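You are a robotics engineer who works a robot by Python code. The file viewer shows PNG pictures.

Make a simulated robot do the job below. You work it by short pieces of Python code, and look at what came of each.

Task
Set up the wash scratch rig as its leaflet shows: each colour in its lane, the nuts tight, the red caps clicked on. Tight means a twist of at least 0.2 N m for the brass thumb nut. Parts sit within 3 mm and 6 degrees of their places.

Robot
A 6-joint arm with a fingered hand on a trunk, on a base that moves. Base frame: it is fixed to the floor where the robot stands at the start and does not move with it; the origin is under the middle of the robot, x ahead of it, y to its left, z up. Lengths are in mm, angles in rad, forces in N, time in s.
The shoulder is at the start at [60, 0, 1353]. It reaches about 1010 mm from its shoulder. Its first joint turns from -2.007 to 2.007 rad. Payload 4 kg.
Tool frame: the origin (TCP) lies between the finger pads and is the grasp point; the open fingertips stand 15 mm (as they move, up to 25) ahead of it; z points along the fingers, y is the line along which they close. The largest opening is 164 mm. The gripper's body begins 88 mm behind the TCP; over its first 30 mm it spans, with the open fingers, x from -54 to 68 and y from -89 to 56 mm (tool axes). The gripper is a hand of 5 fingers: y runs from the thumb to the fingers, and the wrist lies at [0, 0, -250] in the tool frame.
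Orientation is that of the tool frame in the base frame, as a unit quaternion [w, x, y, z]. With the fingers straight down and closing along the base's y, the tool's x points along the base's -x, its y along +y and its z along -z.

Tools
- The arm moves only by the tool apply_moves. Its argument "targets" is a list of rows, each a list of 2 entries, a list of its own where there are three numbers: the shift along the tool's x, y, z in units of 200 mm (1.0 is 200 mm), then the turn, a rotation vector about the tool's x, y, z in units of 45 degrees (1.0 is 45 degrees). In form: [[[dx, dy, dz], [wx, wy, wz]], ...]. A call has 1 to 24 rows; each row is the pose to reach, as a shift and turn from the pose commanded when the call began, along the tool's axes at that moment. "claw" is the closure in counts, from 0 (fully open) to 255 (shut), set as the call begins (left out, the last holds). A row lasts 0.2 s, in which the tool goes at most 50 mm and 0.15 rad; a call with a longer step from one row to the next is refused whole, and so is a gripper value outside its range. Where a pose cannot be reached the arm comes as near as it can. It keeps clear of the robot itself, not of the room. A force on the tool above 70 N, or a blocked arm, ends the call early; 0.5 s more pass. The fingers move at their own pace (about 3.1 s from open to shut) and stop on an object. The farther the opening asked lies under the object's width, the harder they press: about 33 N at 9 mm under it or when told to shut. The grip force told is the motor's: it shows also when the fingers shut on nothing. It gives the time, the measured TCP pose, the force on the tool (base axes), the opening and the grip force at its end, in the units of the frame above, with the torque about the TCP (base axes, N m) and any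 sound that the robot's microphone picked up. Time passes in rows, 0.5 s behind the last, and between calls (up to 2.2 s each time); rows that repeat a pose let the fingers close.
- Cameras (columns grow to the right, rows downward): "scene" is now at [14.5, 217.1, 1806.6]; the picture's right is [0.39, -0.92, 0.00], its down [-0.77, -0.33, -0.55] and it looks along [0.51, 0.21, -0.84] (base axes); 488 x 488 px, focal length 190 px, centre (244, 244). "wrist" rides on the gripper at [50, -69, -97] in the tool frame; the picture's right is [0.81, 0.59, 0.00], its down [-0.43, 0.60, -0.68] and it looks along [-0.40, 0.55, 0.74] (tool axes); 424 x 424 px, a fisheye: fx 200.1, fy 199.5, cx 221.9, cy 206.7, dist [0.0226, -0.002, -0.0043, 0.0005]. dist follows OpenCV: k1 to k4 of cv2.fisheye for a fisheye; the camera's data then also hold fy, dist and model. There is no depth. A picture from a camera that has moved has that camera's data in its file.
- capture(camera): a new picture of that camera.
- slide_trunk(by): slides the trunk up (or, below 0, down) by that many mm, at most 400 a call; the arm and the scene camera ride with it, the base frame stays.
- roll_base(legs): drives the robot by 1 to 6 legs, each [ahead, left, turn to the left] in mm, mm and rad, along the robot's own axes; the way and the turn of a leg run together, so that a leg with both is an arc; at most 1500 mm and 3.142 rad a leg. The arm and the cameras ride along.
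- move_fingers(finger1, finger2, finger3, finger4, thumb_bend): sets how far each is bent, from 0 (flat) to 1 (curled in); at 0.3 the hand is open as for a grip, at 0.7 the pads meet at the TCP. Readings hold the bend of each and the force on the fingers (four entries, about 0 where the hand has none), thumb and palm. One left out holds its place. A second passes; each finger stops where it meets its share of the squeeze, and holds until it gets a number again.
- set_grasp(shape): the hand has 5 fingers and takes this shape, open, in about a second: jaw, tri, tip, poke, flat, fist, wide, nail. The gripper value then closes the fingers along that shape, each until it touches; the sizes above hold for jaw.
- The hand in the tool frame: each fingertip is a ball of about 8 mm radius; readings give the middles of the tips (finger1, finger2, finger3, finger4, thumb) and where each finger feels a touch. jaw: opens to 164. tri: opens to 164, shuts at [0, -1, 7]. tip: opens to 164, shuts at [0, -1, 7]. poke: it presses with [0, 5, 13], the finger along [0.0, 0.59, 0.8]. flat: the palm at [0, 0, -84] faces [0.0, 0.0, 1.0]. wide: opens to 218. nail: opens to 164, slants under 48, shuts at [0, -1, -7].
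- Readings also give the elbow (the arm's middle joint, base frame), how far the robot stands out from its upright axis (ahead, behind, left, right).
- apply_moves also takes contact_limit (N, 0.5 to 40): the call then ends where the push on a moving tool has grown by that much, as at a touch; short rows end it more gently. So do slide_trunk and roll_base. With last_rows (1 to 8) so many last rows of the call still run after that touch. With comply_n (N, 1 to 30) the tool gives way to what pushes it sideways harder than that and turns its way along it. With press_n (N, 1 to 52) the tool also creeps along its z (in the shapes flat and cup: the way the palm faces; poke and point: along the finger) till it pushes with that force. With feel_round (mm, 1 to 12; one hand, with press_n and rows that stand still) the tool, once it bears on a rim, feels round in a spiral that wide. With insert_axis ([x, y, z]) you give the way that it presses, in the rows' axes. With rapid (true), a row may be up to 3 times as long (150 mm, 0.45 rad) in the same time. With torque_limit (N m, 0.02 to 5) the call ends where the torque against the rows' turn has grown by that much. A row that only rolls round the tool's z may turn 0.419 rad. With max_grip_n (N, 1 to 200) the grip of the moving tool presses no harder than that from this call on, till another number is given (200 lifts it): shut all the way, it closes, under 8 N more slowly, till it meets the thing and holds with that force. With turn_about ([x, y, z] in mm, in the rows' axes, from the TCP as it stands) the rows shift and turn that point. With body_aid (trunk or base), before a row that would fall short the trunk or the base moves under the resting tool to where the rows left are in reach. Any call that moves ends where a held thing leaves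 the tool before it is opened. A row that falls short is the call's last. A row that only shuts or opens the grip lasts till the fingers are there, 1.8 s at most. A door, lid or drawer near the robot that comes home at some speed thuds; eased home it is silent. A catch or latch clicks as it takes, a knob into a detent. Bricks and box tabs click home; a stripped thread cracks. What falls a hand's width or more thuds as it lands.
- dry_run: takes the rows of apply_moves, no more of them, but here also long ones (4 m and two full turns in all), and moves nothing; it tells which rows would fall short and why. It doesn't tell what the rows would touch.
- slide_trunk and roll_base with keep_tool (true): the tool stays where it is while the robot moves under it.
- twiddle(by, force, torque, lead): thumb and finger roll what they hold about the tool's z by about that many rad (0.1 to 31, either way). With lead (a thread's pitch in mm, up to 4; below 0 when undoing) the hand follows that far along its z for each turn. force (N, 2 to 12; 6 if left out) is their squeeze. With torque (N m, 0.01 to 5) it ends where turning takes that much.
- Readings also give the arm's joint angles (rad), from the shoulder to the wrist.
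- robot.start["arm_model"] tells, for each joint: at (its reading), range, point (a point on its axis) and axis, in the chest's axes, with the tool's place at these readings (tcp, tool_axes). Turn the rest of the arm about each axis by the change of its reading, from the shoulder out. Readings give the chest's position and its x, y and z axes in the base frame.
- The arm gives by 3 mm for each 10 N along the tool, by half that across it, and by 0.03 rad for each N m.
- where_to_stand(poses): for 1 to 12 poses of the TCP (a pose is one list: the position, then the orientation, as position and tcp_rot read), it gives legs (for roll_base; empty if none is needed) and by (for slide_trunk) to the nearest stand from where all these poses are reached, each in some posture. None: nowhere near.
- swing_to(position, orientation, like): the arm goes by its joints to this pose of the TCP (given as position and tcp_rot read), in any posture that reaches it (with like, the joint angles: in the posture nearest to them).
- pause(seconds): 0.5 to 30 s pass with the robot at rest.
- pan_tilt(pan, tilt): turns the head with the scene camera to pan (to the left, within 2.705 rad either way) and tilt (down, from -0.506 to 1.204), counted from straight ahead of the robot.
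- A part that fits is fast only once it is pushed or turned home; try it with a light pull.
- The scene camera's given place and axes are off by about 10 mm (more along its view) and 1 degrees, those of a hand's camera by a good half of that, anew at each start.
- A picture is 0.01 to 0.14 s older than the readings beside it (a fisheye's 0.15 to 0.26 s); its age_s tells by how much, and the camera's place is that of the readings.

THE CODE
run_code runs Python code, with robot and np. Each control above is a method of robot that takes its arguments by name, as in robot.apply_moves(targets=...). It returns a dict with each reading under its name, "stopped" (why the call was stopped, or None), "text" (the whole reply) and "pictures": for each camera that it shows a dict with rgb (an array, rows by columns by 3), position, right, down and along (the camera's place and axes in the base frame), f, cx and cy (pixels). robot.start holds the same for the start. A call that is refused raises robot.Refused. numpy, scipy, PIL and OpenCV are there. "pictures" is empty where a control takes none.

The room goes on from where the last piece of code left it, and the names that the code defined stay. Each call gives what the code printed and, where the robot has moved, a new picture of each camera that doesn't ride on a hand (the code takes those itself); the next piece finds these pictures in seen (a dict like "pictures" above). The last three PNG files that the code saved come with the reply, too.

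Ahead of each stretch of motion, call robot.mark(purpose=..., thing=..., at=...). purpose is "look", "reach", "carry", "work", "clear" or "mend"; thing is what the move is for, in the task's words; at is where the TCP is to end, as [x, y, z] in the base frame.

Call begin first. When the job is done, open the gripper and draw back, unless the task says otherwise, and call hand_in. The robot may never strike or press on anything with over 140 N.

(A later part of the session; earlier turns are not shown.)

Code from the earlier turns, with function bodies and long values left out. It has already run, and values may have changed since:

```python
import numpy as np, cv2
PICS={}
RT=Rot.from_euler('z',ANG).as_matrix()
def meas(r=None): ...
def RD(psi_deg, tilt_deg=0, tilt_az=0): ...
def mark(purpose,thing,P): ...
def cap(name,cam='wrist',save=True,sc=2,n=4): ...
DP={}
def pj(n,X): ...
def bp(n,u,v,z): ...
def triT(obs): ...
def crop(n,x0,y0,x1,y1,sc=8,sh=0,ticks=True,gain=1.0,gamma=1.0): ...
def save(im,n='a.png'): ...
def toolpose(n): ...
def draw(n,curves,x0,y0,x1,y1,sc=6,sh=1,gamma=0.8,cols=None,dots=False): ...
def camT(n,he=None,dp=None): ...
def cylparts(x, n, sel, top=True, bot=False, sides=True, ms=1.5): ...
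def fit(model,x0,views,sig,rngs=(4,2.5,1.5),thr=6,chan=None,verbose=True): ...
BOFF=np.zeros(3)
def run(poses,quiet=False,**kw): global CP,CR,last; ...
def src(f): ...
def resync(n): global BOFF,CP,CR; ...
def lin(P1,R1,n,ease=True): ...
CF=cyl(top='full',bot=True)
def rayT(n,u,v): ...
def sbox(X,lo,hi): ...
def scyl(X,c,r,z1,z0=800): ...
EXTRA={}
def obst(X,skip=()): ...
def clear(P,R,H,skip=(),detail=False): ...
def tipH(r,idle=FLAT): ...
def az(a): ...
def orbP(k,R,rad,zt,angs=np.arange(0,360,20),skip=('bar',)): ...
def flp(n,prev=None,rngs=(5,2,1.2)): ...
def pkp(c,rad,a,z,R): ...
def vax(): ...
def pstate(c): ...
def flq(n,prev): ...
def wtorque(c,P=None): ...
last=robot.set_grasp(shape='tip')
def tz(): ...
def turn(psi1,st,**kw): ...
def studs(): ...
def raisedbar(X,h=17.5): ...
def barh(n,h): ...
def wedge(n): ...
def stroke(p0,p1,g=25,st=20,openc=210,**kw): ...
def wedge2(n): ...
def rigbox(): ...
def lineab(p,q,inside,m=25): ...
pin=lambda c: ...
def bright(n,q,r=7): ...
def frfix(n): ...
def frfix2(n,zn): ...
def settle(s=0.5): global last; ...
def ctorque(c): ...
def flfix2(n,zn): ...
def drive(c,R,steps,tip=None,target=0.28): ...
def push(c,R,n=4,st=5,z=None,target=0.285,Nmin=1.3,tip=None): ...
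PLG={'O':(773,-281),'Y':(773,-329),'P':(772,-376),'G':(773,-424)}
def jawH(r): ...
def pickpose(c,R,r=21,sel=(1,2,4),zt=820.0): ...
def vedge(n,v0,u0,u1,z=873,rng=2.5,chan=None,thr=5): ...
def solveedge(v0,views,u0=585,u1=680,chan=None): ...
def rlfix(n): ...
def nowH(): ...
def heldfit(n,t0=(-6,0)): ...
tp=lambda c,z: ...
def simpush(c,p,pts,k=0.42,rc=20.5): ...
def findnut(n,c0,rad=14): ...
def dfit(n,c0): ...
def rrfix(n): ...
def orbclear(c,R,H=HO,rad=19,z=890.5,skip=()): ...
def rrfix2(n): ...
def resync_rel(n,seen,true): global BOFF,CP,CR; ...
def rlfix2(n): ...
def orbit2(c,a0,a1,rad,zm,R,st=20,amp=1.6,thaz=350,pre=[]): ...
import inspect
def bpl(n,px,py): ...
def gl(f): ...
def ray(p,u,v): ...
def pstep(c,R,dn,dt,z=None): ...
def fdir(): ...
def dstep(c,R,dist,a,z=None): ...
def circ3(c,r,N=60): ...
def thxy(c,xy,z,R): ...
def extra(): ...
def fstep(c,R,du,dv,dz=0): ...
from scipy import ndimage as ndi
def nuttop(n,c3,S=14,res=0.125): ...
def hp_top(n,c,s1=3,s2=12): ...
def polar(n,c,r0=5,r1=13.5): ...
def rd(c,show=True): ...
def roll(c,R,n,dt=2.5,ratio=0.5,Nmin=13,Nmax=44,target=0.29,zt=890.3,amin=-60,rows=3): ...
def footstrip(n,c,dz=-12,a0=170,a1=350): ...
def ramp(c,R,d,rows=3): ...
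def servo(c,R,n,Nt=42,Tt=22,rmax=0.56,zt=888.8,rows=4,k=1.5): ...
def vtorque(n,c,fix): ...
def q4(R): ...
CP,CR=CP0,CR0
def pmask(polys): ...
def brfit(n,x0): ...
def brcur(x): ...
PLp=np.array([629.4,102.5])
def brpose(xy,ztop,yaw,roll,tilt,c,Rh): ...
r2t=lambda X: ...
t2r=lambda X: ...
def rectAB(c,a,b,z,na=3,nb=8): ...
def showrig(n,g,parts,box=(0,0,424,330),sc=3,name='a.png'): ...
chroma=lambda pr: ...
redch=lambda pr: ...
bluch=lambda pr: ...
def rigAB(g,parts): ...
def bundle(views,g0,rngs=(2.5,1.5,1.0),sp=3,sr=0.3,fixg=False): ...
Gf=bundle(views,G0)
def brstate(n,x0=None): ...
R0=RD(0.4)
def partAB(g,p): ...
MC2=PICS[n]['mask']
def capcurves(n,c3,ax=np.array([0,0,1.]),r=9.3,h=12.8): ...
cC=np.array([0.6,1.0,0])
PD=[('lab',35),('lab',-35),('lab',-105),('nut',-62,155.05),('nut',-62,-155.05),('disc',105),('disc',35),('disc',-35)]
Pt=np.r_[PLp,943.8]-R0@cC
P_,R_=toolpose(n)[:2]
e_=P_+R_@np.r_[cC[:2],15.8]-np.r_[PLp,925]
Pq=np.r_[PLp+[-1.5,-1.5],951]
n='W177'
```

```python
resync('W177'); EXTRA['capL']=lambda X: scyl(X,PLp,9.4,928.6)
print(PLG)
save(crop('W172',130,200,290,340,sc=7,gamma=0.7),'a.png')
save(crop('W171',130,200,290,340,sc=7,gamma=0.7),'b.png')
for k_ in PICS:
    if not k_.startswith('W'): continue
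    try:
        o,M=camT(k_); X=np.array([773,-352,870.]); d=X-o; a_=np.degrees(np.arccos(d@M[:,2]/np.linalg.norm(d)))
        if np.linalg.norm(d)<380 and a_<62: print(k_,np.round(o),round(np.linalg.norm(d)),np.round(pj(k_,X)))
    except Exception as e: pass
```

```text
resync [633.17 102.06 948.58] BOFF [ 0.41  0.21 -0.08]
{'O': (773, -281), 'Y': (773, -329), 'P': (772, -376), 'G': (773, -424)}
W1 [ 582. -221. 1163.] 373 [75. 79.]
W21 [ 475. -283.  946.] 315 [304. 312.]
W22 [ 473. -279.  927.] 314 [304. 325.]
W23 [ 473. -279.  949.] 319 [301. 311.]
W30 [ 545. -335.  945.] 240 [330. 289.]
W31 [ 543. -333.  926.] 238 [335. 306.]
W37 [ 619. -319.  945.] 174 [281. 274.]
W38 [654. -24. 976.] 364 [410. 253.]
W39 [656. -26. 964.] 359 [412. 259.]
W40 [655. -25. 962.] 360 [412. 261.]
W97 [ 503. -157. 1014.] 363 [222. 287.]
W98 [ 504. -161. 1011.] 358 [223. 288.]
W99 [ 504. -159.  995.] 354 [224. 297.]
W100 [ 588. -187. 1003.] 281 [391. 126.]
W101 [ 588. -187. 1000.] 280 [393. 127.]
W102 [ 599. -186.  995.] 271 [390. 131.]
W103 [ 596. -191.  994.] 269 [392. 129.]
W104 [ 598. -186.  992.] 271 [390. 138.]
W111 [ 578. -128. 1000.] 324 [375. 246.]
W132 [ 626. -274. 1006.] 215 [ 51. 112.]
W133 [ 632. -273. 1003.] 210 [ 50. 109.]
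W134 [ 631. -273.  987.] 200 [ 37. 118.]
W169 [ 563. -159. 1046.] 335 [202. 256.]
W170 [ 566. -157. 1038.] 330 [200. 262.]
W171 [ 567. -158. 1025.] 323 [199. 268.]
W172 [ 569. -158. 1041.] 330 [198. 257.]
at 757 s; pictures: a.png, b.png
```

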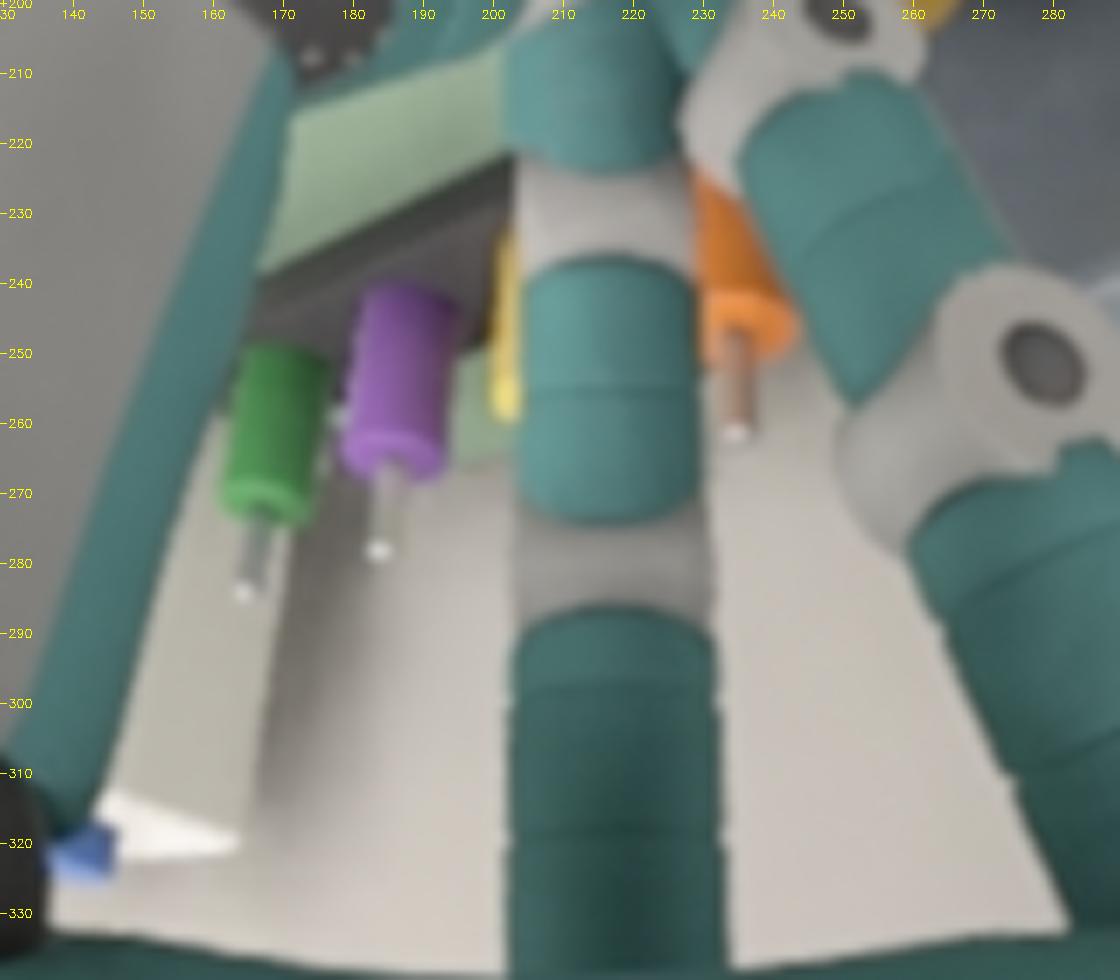

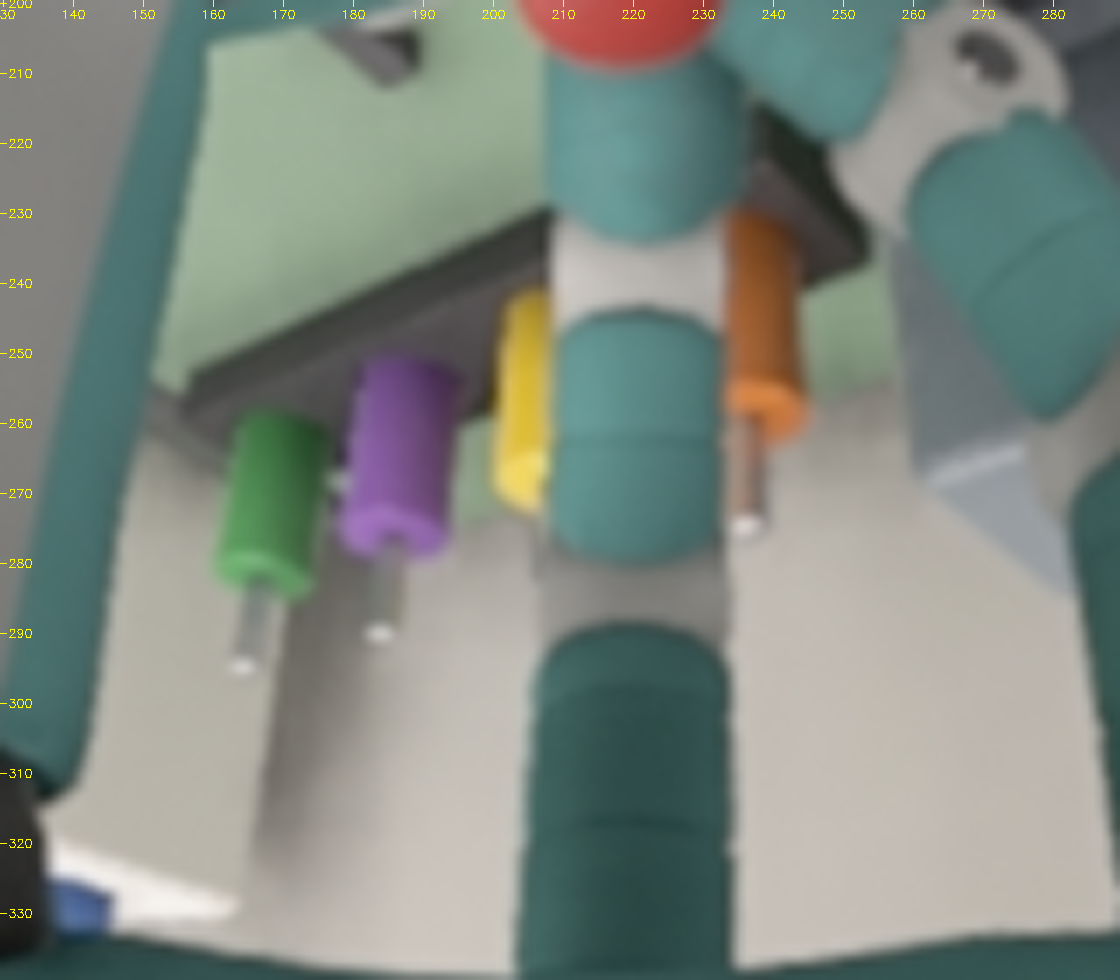

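```python
save(crop('W37',190,190,400,360,sc=5,gamma=0.75),'a.png')
save(crop('W133',0,30,170,230,sc=5,gamma=0.75),'b.png')
save(crop('W30',240,220,424,370,sc=6,gamma=0.75),'c.png')
```

```text
at 757 s; pictures: a.png, b.png, c.png
```

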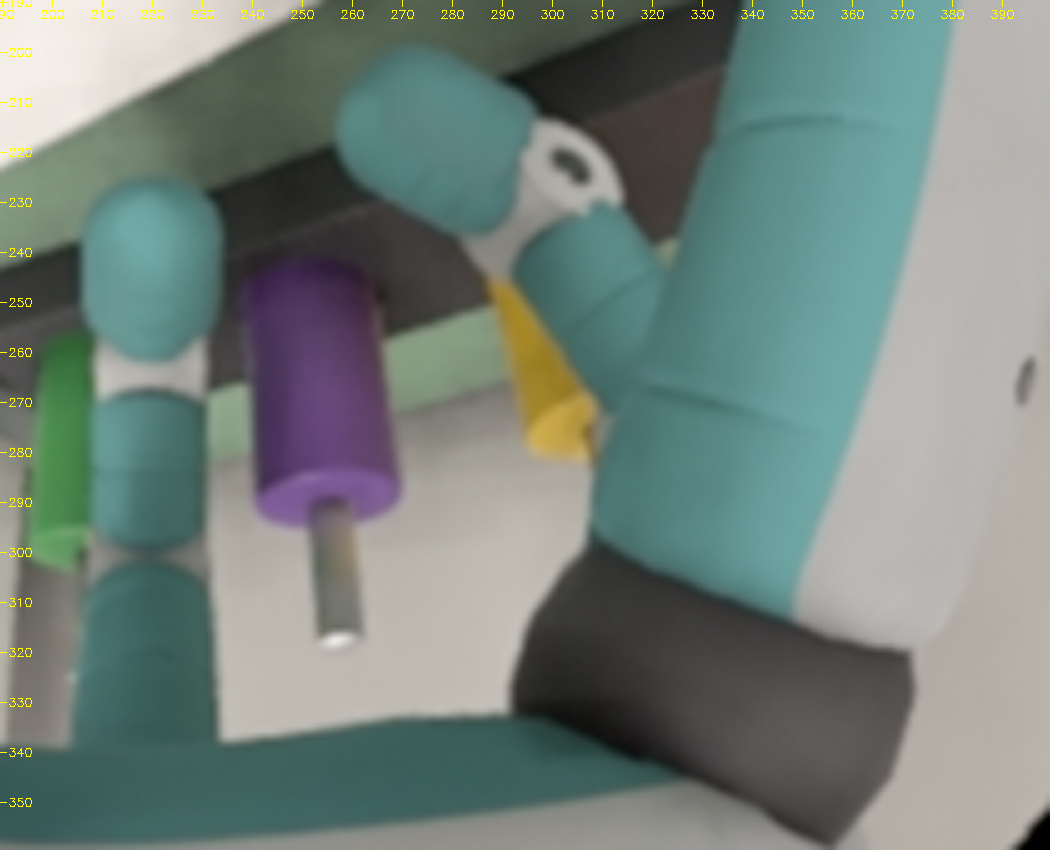

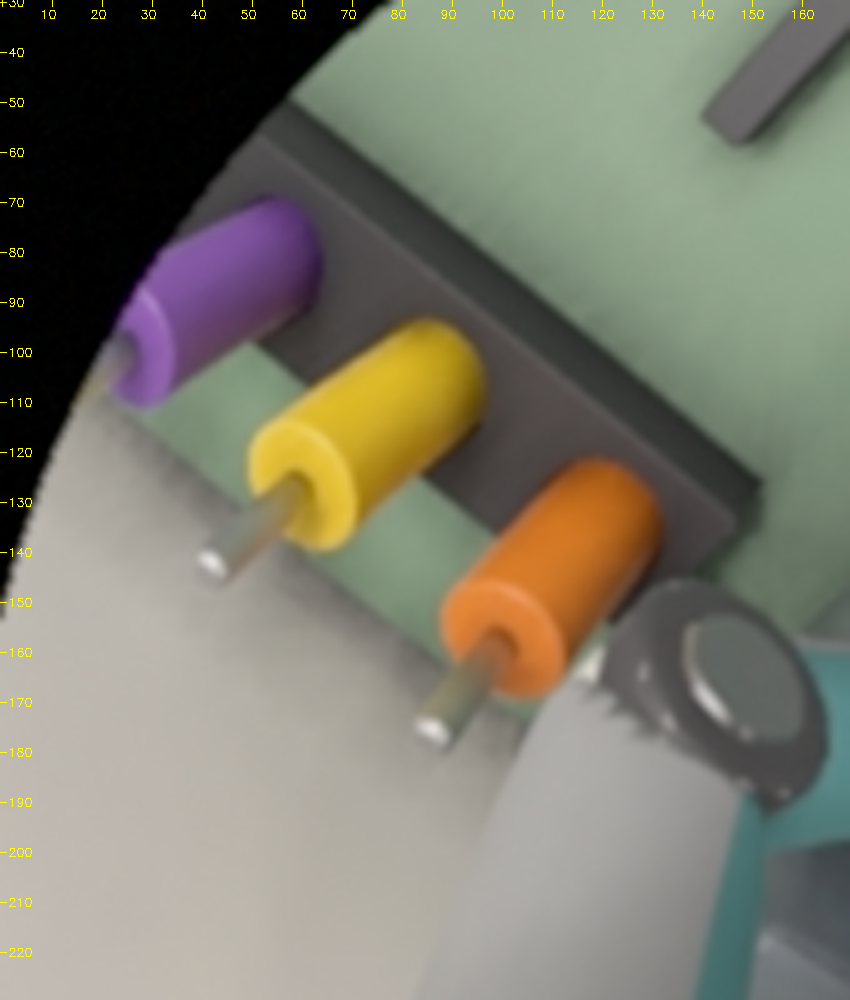

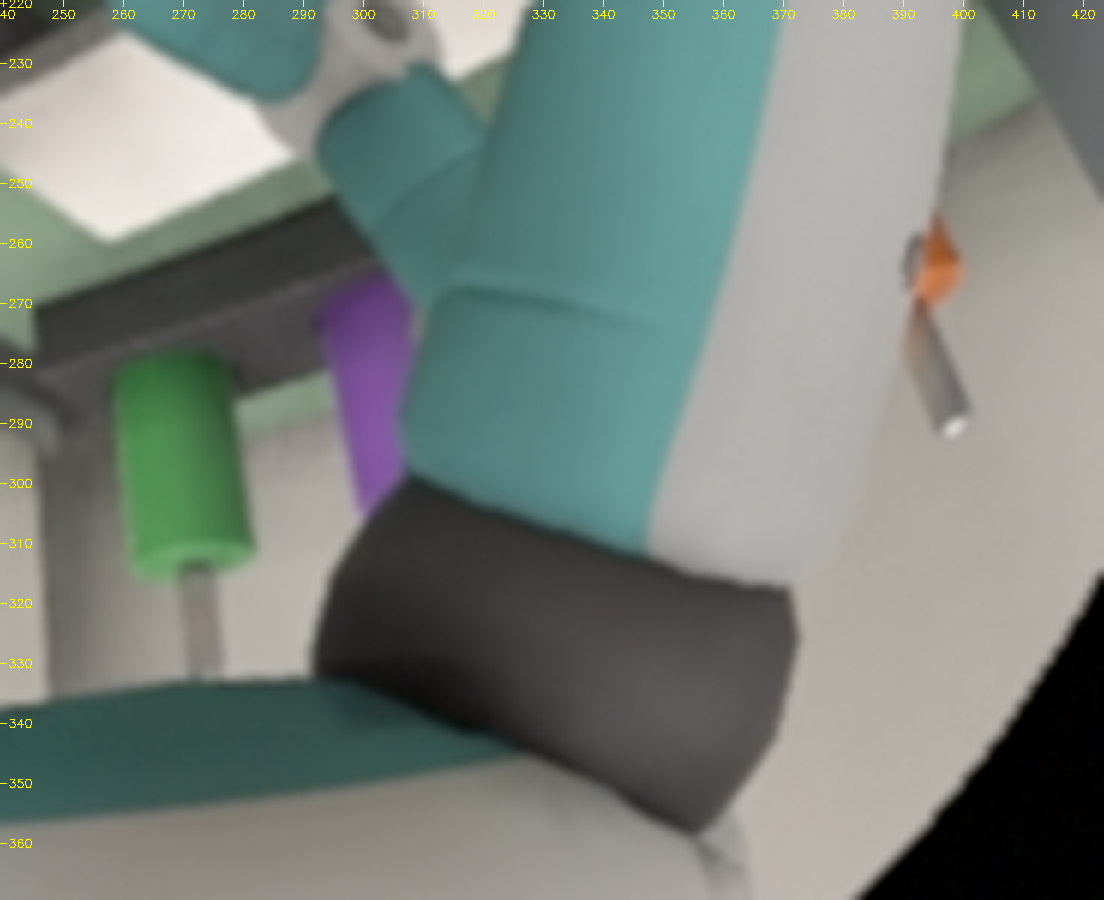

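```python
def leafimg(n,v0=135,v1=640,s0=0,s1=330,res=0.42):
    vv,ss=np.meshgrid(np.arange(v1,v0,-res),np.arange(s1,s0,-res))
    X=np.stack([655.8+0.5*ss,vv,820+0.866*ss],-1); p=pj(n,X.reshape(-1,3)).reshape(vv.shape+(2,))
    im=np.asarray(PICS[n]['rgb'],float)
    return np.clip(np.stack([ndi.map_coordinates(im[...,k],[p[...,1],p[...,0]],order=3) for k in range(3)],-1),0,255).astype(np.uint8)
c_=[]
for k_ in PICS:
    if not k_.startswith('W'): continue
    o,M=camT(k_); X=np.array([740,390,965.]); d=X-o; a_=np.degrees(np.arccos(d@M[:,2]/np.linalg.norm(d)))
    if a_<45 and np.linalg.norm(d)<520: print(k_,np.round(o),round(np.linalg.norm(d)),round(a_))
print([k for k in PICS if not k.startswith('W')])
```

```text
W2 [ 540.  341. 1103.] 248 14
W3 [ 557.  191. 1125.] 314 40
W11 [564. -96. 988.] 517 44
W20 [ 553.  -78. 1005.] 505 44
W50 [ 364.  392. 1010.] 378 42
['S0', 'S1', 'S30', 'S31', 'S32', 'S33', 'S34', 'S35', 'S36']
at 757 s; pictures: none, as the robot has not moved
```

```python
save(leafimg('W2',v1=620),'a.png'); save(leafimg('W3',v1=460,res=0.32),'b.png'); save(leafimg('W50',v1=620),'c.png')
```

```text
at 757 s; pictures: a.png, b.png, c.png
```

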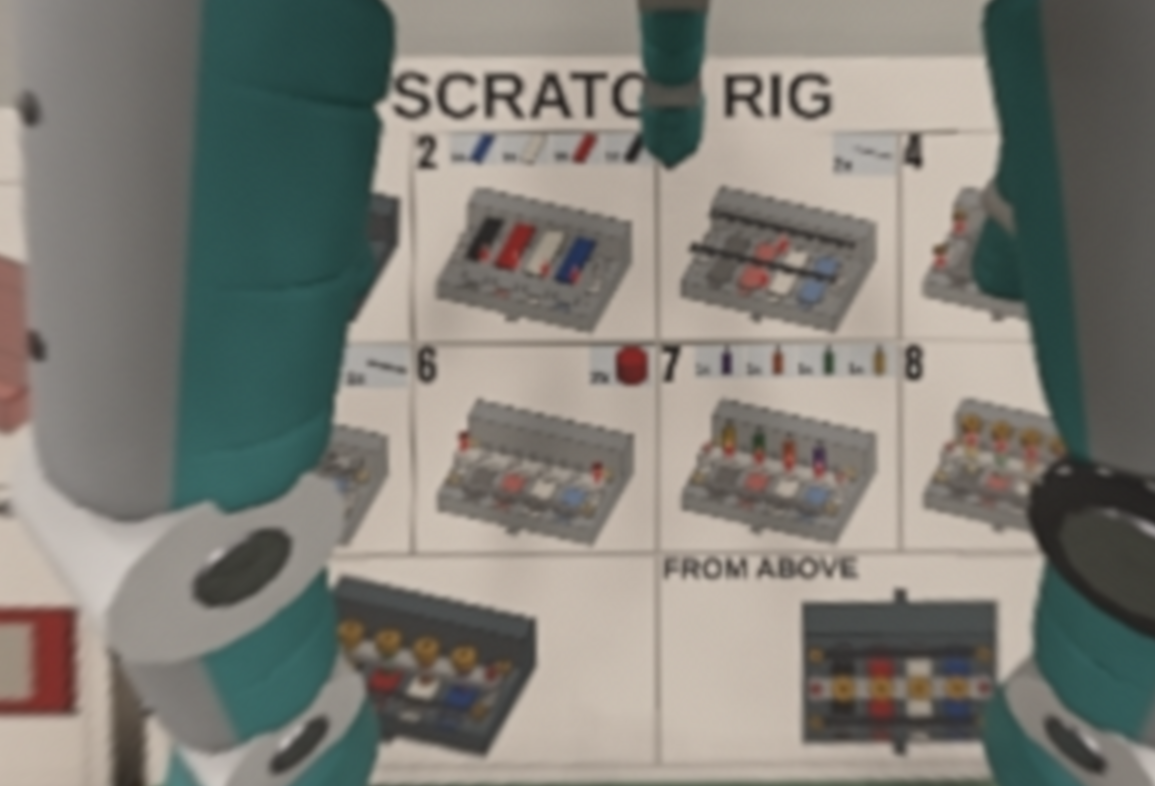

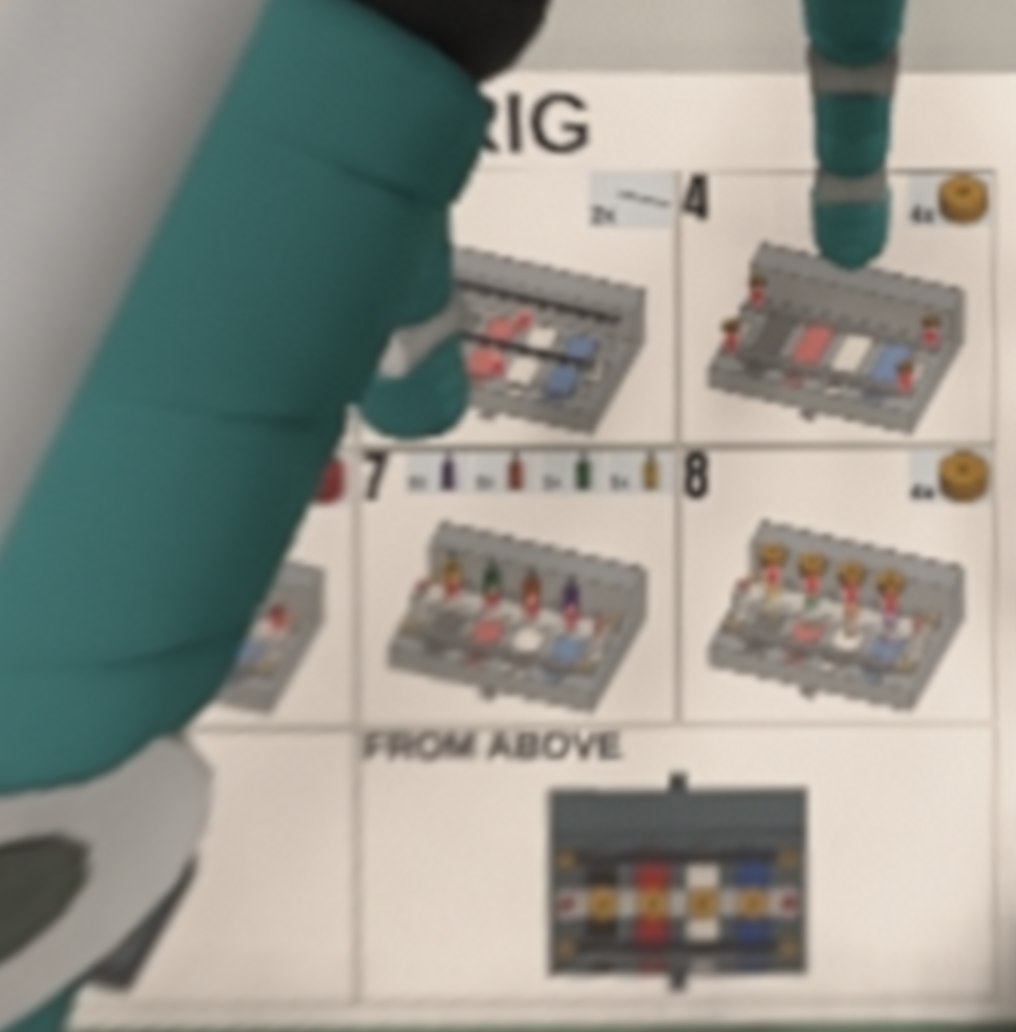

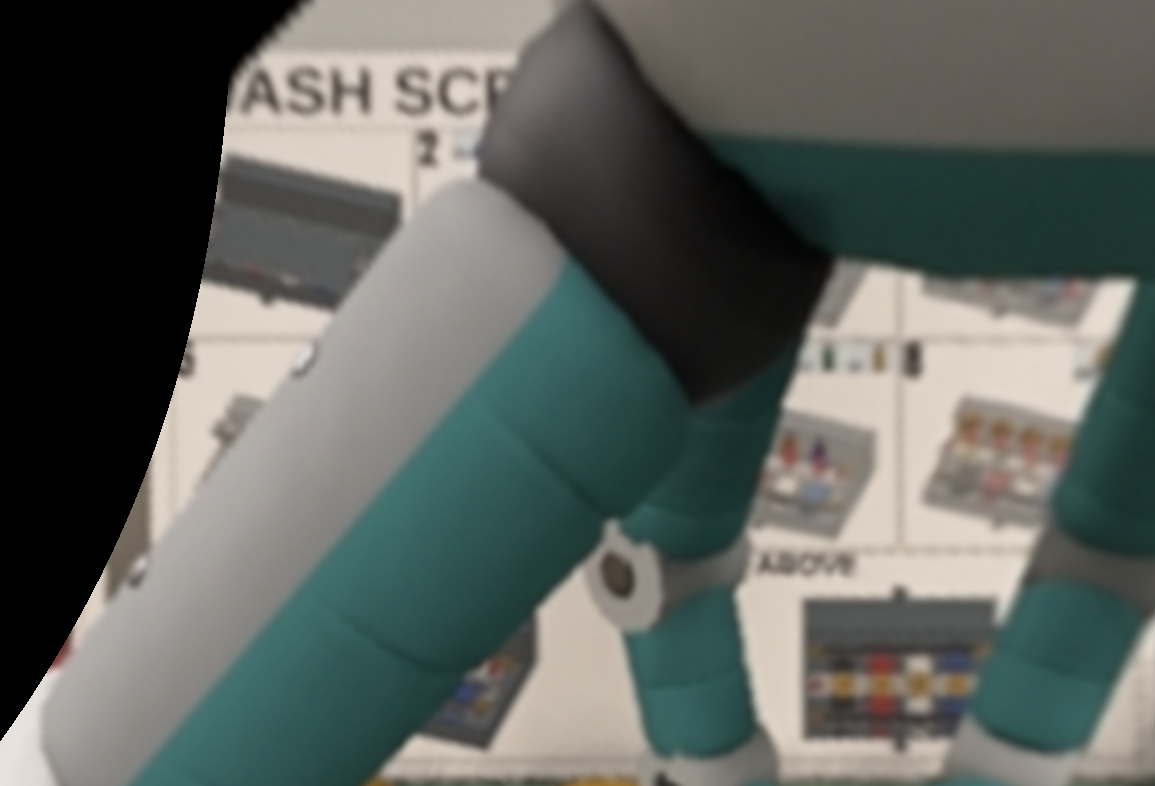

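```python
print(src(CF)); print(src(cylparts)[:1500]); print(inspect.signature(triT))
obsO={'W133':(86,175.3),'W171':(236,274.3),'W172':(234.6,261.3),'W30':(398.3,290.5),'W169':None}
def tri_(d):
    A_=np.zeros((3,3)); b_=np.zeros(3); L=[]
    for n,p in d.items():
        if p is None: continue
        o,dd=rayT(n,*p); M=np.eye(3)-np.outer(dd,dd); A_+=M; b_+=M@o; L.append((o,M))
    X=np.linalg.solve(A_,b_); return X,[round(float(np.linalg.norm(M@(X-o))),1) for o,M in L]
print('O pin',tri_(obsO))
print('P pin',tri_({'W37':(257.2,317.3),'W171':(183.7,290),'W172':(183.7,278.2)}))
print('Y pin',tri_({'W133':(41.8,141.8),'W163':(155,291.5)}))
print('G pin',tri_({'W171':(164.3,294.6),'W172':(164.4,284),'W37':(204,325)}))
save(crop('W169',130,200,290,340,sc=7,gamma=0.7),'a.png'); save(crop('W163',120,230,220,320,sc=9,gamma=0.7),'b.png')
```

```text
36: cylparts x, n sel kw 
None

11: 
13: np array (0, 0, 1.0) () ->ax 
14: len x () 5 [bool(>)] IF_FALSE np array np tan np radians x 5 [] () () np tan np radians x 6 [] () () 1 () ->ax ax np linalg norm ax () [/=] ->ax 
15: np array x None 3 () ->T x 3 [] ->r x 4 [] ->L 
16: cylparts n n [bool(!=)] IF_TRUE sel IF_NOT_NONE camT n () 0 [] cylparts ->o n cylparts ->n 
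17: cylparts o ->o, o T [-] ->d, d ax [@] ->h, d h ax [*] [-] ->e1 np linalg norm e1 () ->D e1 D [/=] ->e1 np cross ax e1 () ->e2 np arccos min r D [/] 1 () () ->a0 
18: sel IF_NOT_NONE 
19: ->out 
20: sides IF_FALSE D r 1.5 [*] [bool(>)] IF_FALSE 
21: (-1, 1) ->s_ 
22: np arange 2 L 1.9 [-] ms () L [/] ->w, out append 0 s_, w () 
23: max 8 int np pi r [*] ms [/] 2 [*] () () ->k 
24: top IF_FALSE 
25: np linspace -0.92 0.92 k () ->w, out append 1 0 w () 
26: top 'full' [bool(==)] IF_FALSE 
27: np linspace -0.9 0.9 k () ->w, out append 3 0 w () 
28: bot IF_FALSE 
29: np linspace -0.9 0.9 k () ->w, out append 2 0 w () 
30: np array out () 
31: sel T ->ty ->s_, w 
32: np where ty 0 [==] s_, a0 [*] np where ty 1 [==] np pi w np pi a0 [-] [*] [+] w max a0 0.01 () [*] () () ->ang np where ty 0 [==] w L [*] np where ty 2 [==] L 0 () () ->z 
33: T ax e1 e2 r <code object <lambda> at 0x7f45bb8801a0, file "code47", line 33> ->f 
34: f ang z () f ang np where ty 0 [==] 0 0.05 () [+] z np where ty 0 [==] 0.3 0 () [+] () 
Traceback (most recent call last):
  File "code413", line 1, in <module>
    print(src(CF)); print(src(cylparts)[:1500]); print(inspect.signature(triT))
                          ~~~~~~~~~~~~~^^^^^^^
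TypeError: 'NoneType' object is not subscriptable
at 757 s; pictures: none, as the robot has not moved
```

```python
def tri_(d):
    A_=np.zeros((3,3)); b_=np.zeros(3); L=[]
    for n,p in d.items():
        if p is None: continue
        o,dd=rayT(n,*p); M=np.eye(3)-np.outer(dd,dd); A_+=M; b_+=M@o; L.append((o,M))
    X=np.linalg.solve(A_,b_); return X,[round(float(np.linalg.norm(M@(X-o))),1) for o,M in L]
print('O pin',tri_({'W133':(86,175.3),'W171':(236,274.3),'W172':(234.6,261.3),'W30':(398.3,290.5)}))
print('P pin',tri_({'W37':(257.2,317.3),'W171':(183.7,290),'W172':(183.7,278.2)}))
print('Y pin',tri_({'W133':(41.8,141.8),'W163':(155,291.5)}))
print('G pin',tri_({'W171':(164.3,294.6),'W172':(164.4,284),'W37':(204,325)}))
save(crop('W169',130,200,290,340,sc=7,gamma=0.7),'a.png'); save(crop('W163',120,230,220,320,sc=9,gamma=0.7),'b.png')
```

```text
O pin (array([ 771.91, -282.48,  902.59]), [0.8, 0.5, 0.0, 0.4])
P pin (array([ 768.64, -375.27,  904.85]), [0.8, 0.4, 0.4])
Y pin (array([ 772.35, -330.95,  902.68]), [0.7, 0.7])
G pin (array([ 772.2 , -427.11,  903.15]), [0.5, 0.3, 0.2])
at 757 s; pictures: a.png, b.png
```

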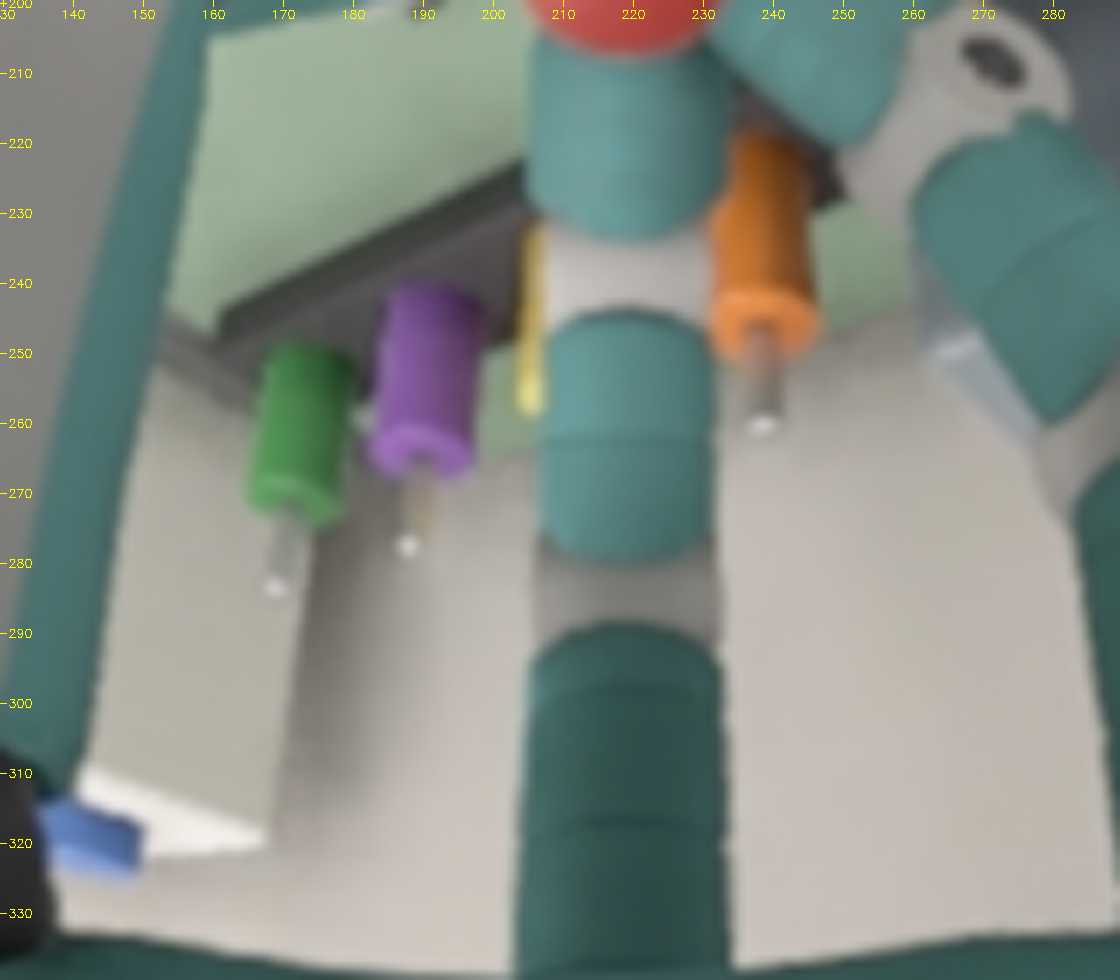

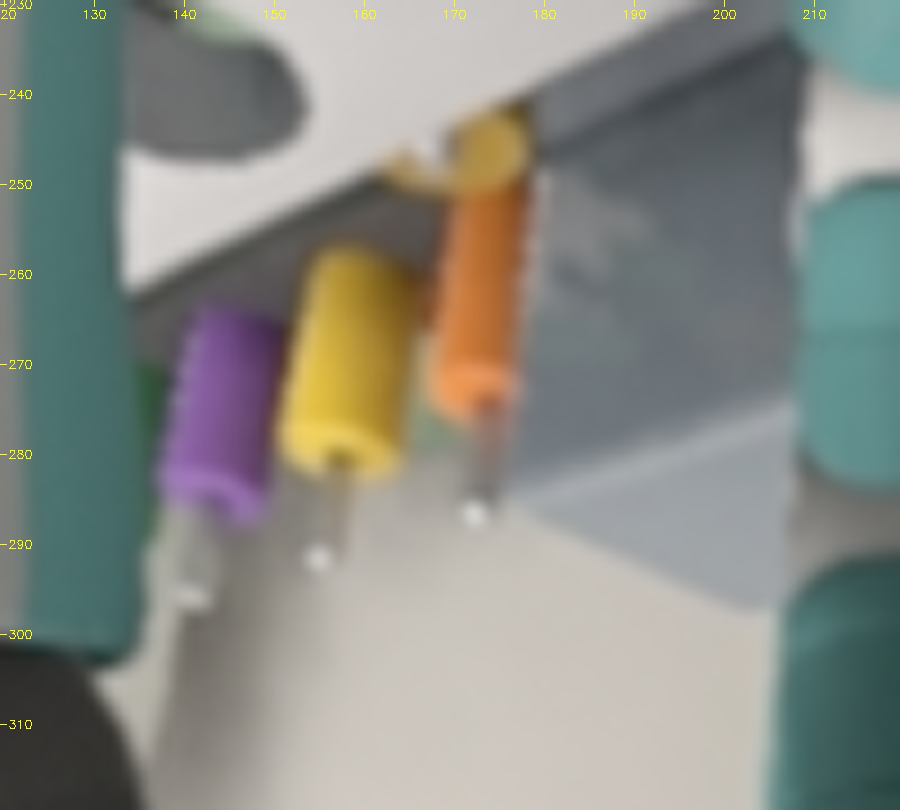

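```python
for n in ['W133','W37','W30']: print(n,DP.get(n),PICS[n].get('mask') is not None)
sv={n:PICS[n].get('mask') for n in ['W133','W37','W30','W163','W169','W171','W172']}
PICS['W133']['mask']=pmask([[(200,480),(215,335),(245,290),(330,280),(340,480)]])
for n in ['W163','W169','W171','W172','W37','W30']: PICS[n]['mask']=None
XP={}
XP['O']=fit(CF,[772,-282.5,880,11.5,45],['W133','W169'],[3,3,3,1,3],rngs=(3,2,1.2),chan=chroma)
XP['Y']=fit(CF,[772,-330.5,880,11.5,45],['W133','W163'],[3,3,3,1,3],rngs=(3,2,1.2),chan=chroma)
XP['P']=fit(CF,[772,-378.5,880,11.5,45],['W133','W37','W169','W171'],[3,3,3,1,3],rngs=(3,2,1.2),chan=chroma)
XP['G']=fit(CF,[772,-426.5,880,11.5,45],['W30','W169','W171'],[3,3,3,1,3],rngs=(3,2,1.2),chan=chroma)
for n,m in sv.items(): PICS[n]['mask']=m
n='W133'
print('rack foot',[bp(n,*p,820.) for p in [(58,49.5),(152,126)]])
for z_ in (831,833,835): print(z_,'rack top',[np.round(bp(n,*p,float(z_))[:2],1) for p in [(51,56),(146.5,133.5),(50,98),(84,125),(98,135)]])
print('wall',[bp(n,*p,820.) for p in [(27,113),(46,127),(64,143),(87,163)]])
print('wall',[bp('W37',*p,820.) for p in [(232,282),(240,280),(270,273),(290,268)]])
print('wall',[bp('W171',*p,820.) for p in [(197,274),(247,258),(256,254)]])
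print('rack',[bp('W171',*p,820.) for p in [(157,253),(208,229)]], 'table corner',bp('W171',150,254,820.))
```

```text
W133 [-0.39 -0.38  0.39 -0.    0.    0.  ] True
W37 None True
W30 None True
x [ 772.78 -282.71  878.42   12.7    43.55] sd [0.32 0.1  0.29 0.07 0.26] [('W133', 150, 0.18), ('W169', 153, 0.2)]
x [ 773.43 -330.6   877.97   13.05   42.59] sd [0.33 0.16 0.29 0.08 0.24] [('W133', 196, 0.2), ('W163', 150, 0.57)]
x [ 768.16 -374.86  880.28   12.14   41.61] sd [0.25 0.17 0.14 0.06 0.18] [('W133', 45, 0.37), ('W37', 148, 0.31), ('W169', 176, 0.23), ('W171', 175, 0.24)]
x [ 772.09 -425.27  877.52   12.45   41.87] sd [0.25 0.2  0.15 0.09 0.22] [('W30', 144, 0.21), ('W169', 154, 0.33), ('W171', 174, 0.32)]
rack foot [array([ 752.56, -403.39,  820.  ]), array([ 751.32, -261.42,  820.  ])]
831 rack top [array([ 756.4, -400.9]), array([ 755.3, -261. ]), array([ 801.3, -380. ]), array([ 800.4, -323.6]), array([ 799. , -302.8])]
833 rack top [array([ 754.9, -399.5]), array([ 753.9, -261.1]), array([ 799.3, -378.8]), array([ 798.4, -323. ]), array([ 797. , -302.5])]
835 rack top [array([ 753.5, -398. ]), array([ 752.4, -261.3]), array([ 797.4, -377.5]), array([ 796.4, -322.4]), array([ 795.1, -302.1])]
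wall [array([ 861.44, -419.05,  820.  ]), array([ 858.1 , -378.53,  820.  ]), array([ 860.49, -342.37,  820.  ]), array([ 864.38, -298.54,  820.  ])]
wall [array([ 858.88, -442.74,  820.  ]), array([ 858.87, -429.85,  820.  ]), array([ 862.33, -385.74,  820.  ]), array([ 865.39, -357.78,  820.  ])]
wall [array([ 859.25, -436.29,  820.  ]), array([ 862.98, -311.76,  820.  ]), array([ 860.89, -290.9 ,  820.  ])]
rack [array([ 752.21, -446.93,  820.  ]), array([ 750.98, -318.32,  820.  ])] table corner [ 746.98 -463.12  820.  ]
at 757 s; pictures: none, as the robot has not moved
```

```python
cap('S40',cam='scene',sc=2,save=False)
save(crop('S40',280,170,370,250,sc=11,gamma=0.9),'a.png')
save(crop('W171',60,230,200,360,sc=7,gamma=0.8),'b.png')
save(crop('W30',170,230,300,350,sc=7,gamma=0.8),'c.png')
```

```text
at 757 s; pictures: a.png, b.png, c.png
```

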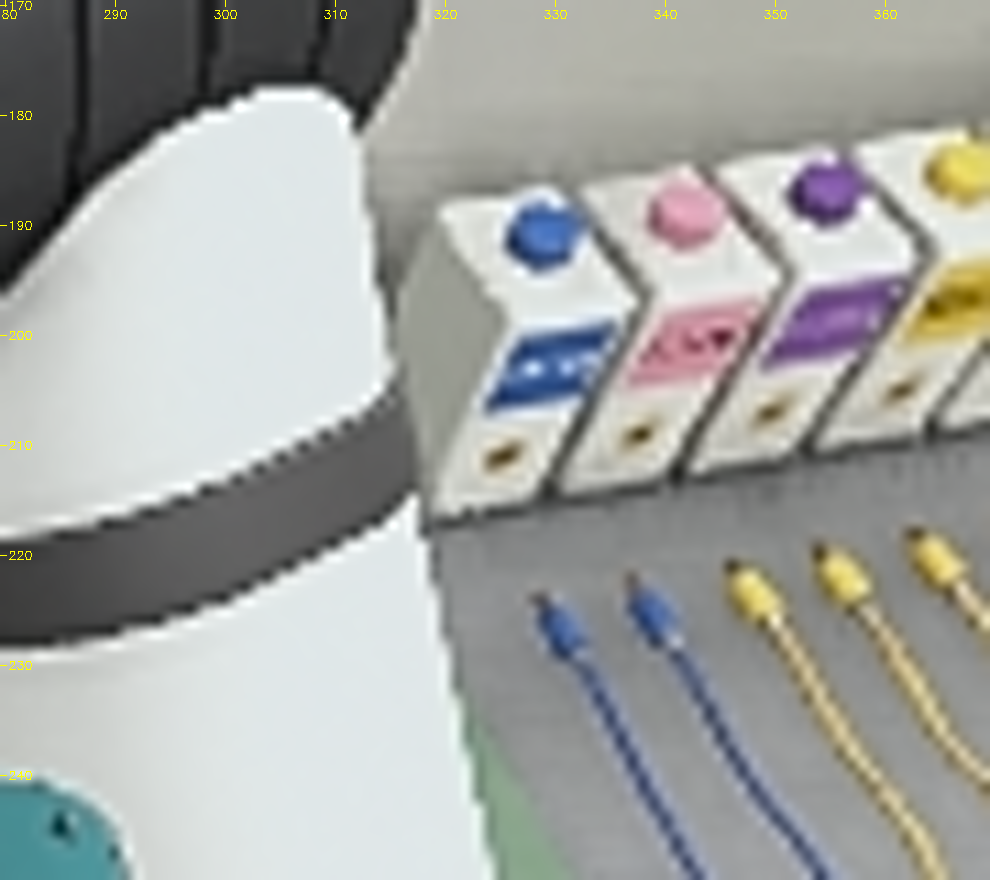

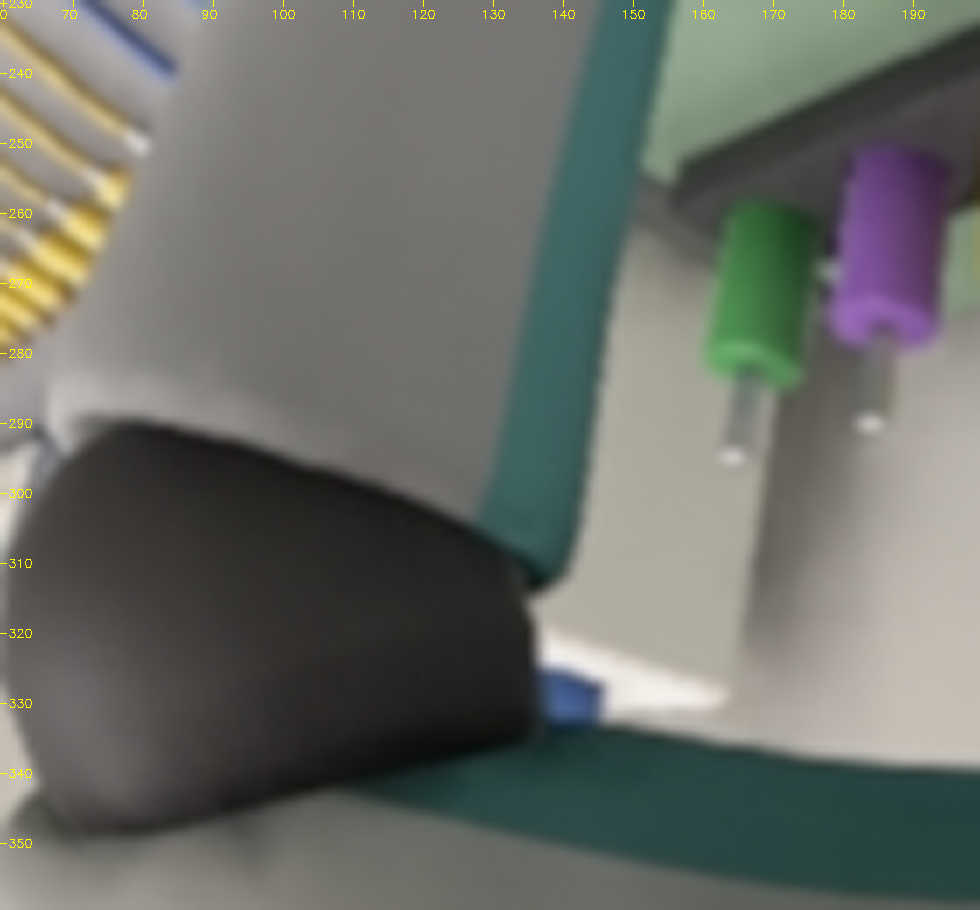

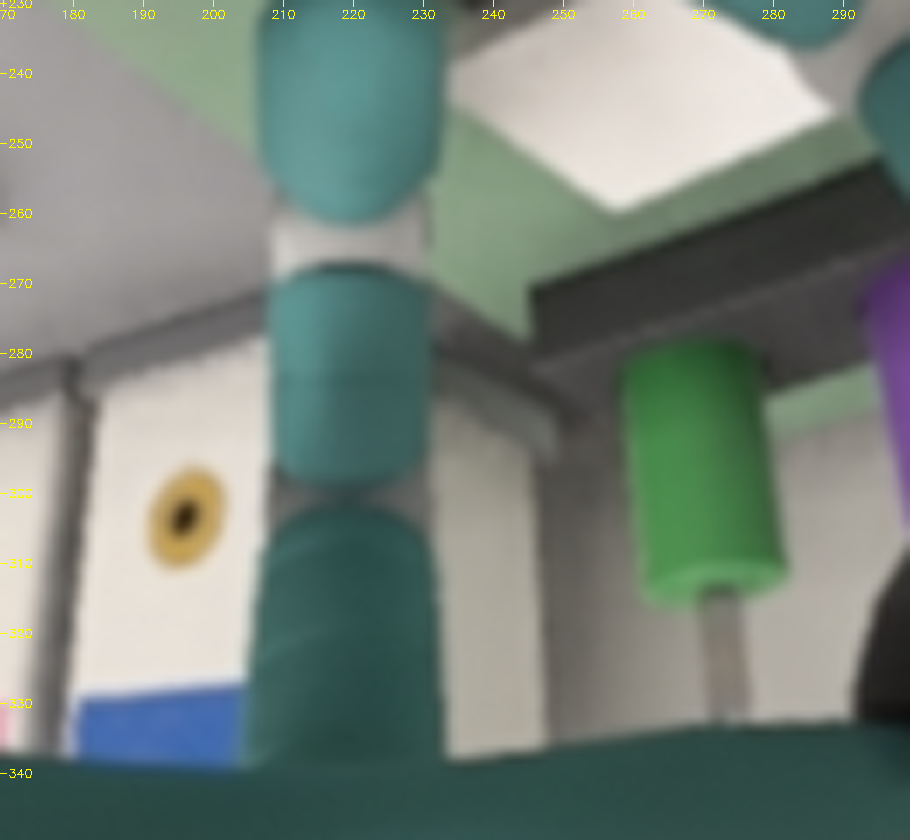

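```python
print(PICS['S40'].keys())
def rayS(n,px,py):
    o,d=ray(PICS[n],px,py); return RT.T@o,RT.T@d
def triR(L):
    A_=np.zeros((3,3)); b_=np.zeros(3)
    for o,dd in L: M=np.eye(3)-np.outer(dd,dd); A_+=M; b_+=M@o
    X=np.linalg.solve(A_,b_); return X,[round(float(np.linalg.norm((np.eye(3)-np.outer(dd,dd))@(X-o))),1) for o,dd in L]
print('rear-left top',triR([rayT('W171',163.5,328.5),rayS('S40',319,188.5),rayT('W169',167.5,320)]))
onzR=lambda L,z:L[0]+L[1]*(z-L[0][2])/L[1][2]
for z_ in (820,830): print('front-left foot',z_,onzR(rayS('S40',319.3,216.5),z_),'front-right foot',onzR(rayS('S40',329.5,215),z_))
for z_ in (950,960,970): print(z_,'top',[np.round(onzR(rayS('S40',*p),z_)[:2]) for p in [(319,188.5),(325.5,198),(337.5,197)]],[np.round(onzR(rayT('W171',*p),z_)[:2]) for p in [(163.5,328.5),(137,320)]])
for z_ in (820,825,830): print(z_,[np.round(bp('W30',*p,float(z_))[:2]) for p in [(247,297),(232,287),(207,278),(184,286),(207,271),(180,280),(245,278),(232,270),(205,252)]])
```

```text
dict_keys(['position', 'right', 'down', 'along', 'f', 'cx', 'cy', 'age_s', 'rgb', 'f32', 'tcp', 'R', 'cp', 'cr', 'read', 'sd', 'poss'])
rear-left top (array([ 866.93, -529.87,  938.76]), [3.6, 5.5, 2.1])
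front-left foot 820 [ 764.59 -519.32  820.  ] front-right foot [ 762.2 -584.6  820. ]
front-left foot 830 [ 756.48 -511.83  830.  ] front-right foot [ 754.12 -576.32  830.  ]
950 top [array([ 861., -519.]), array([ 779., -517.]), array([ 772., -585.])] [array([ 820., -476.]), array([ 761., -479.])]
960 top [array([ 850., -510.]), array([ 769., -508.]), array([ 762., -575.])] [array([ 786., -433.]), array([ 735., -436.])]
970 top [array([ 839., -501.]), array([ 759., -499.]), array([ 752., -565.])] [array([ 752., -391.]), array([ 709., -393.])]
820 [array([ 835., -491.]), array([ 784., -488.]), array([ 738., -499.]), array([ 741., -547.]), array([ 722., -486.]), array([ 723., -537.]), array([ 768., -456.]), array([ 738., -458.]), array([ 686., -459.])]
825 [array([ 824., -485.]), array([ 774., -482.]), array([ 730., -492.]), array([ 733., -538.]), array([ 715., -480.]), array([ 716., -529.]), array([ 760., -451.]), array([ 730., -453.]), array([ 680., -454.])]
830 [array([ 812., -479.]), array([ 764., -475.]), array([ 723., -486.]), array([ 726., -530.]), array([ 708., -474.]), array([ 709., -520.]), array([ 751., -447.]), array([ 723., -448.]), array([ 675., -449.])]
at 757 s; pictures: none, as the robot has not moved
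```

```python
_obst=obst
def obst(X,skip=()):
    D=_obst(X,tuple(skip)+('wall',))
    if 'wall' not in skip: D['wall']=856-X[...,0]
    return D
EXTRA.pop('plg',None)
PLG={'O':np.array([772.5,-282.6]),'Y':np.array([772.7,-330.6]),'P':np.array([771.5,-377.5]),'G':np.array([772.1,-426.0])}
def setplg(k,c,ztop): EXTRA['pl'+k]=lambda X,c=np.array(c),z=ztop: np.minimum(scyl(X,c,12.5,z),scyl(X,c,3.8,z+25))
for k_,c_ in PLG.items(): setplg(k_,c_,878)
EXTRA['prack']=lambda X: sbox(X,(751,-449,800),(797,-260,835.5))
EXTRA['jug']=lambda X: sbox(X,(724,-900,800),(860,-483,962))
Hop=tipH(25.5); Hgr=tipH(18.5); Hcr=tipH(18.5,idle=(90,5)); Hmid=tipH(18.5,idle=(104,-2))
def pickclear(k,R,zt=873.5,Hs=None):
    P=np.r_[PLG[k],zt]-R@np.array([0,0,6.2]); out=[]
    for H,dz in [(Hop,0),(Hop,30),(Hmid,0),(Hcr,25)]:
        out.append(clear(P+[0,0,dz],R,H,skip=('pl'+k,)))
    return min(out),out
for k_ in 'OYPG':
    print(k_,[(psi,round(float(pickclear(k_,RD(psi))[0]),1)) for psi in range(-50,71,10)])
```

```text
O [(-50, -9.7), (-40, -3.2), (-30, -7.0), (-20, -20.9), (-10, -35.9), (0, -21.4), (10, -9.9), (20, -7.3), (30, -15.3), (40, -9.3), (50, -10.9), (60, -10.9), (70, -18.3)]
Y [(-50, -8.4), (-40, -3.5), (-30, -2.2), (-20, -19.5), (-10, -23.2), (0, -13.5), (10, -3.3), (20, -7.9), (30, 1.1), (40, -3.1), (50, -9.3), (60, -8.0), (70, -18.5)]
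P [(-50, -9.9), (-40, -3.1), (-30, 0.9), (-20, -8.7), (-10, -2.1), (0, -15.7), (10, -20.4), (20, -21.4), (30, -18.9), (40, -12.9), (50, -10.7), (60, -6.7), (70, -17.3)]
G [(-50, -8.8), (-40, -7.2), (-30, -4.0), (-20, -11.5), (-10, -21.2), (0, -31.4), (10, -44.2), (20, -60.5), (30, -67.4), (40, -54.7), (50, -40.3), (60, -27.4), (70, -17.9)]
at 757 s; pictures: none, as the robot has not moved
```

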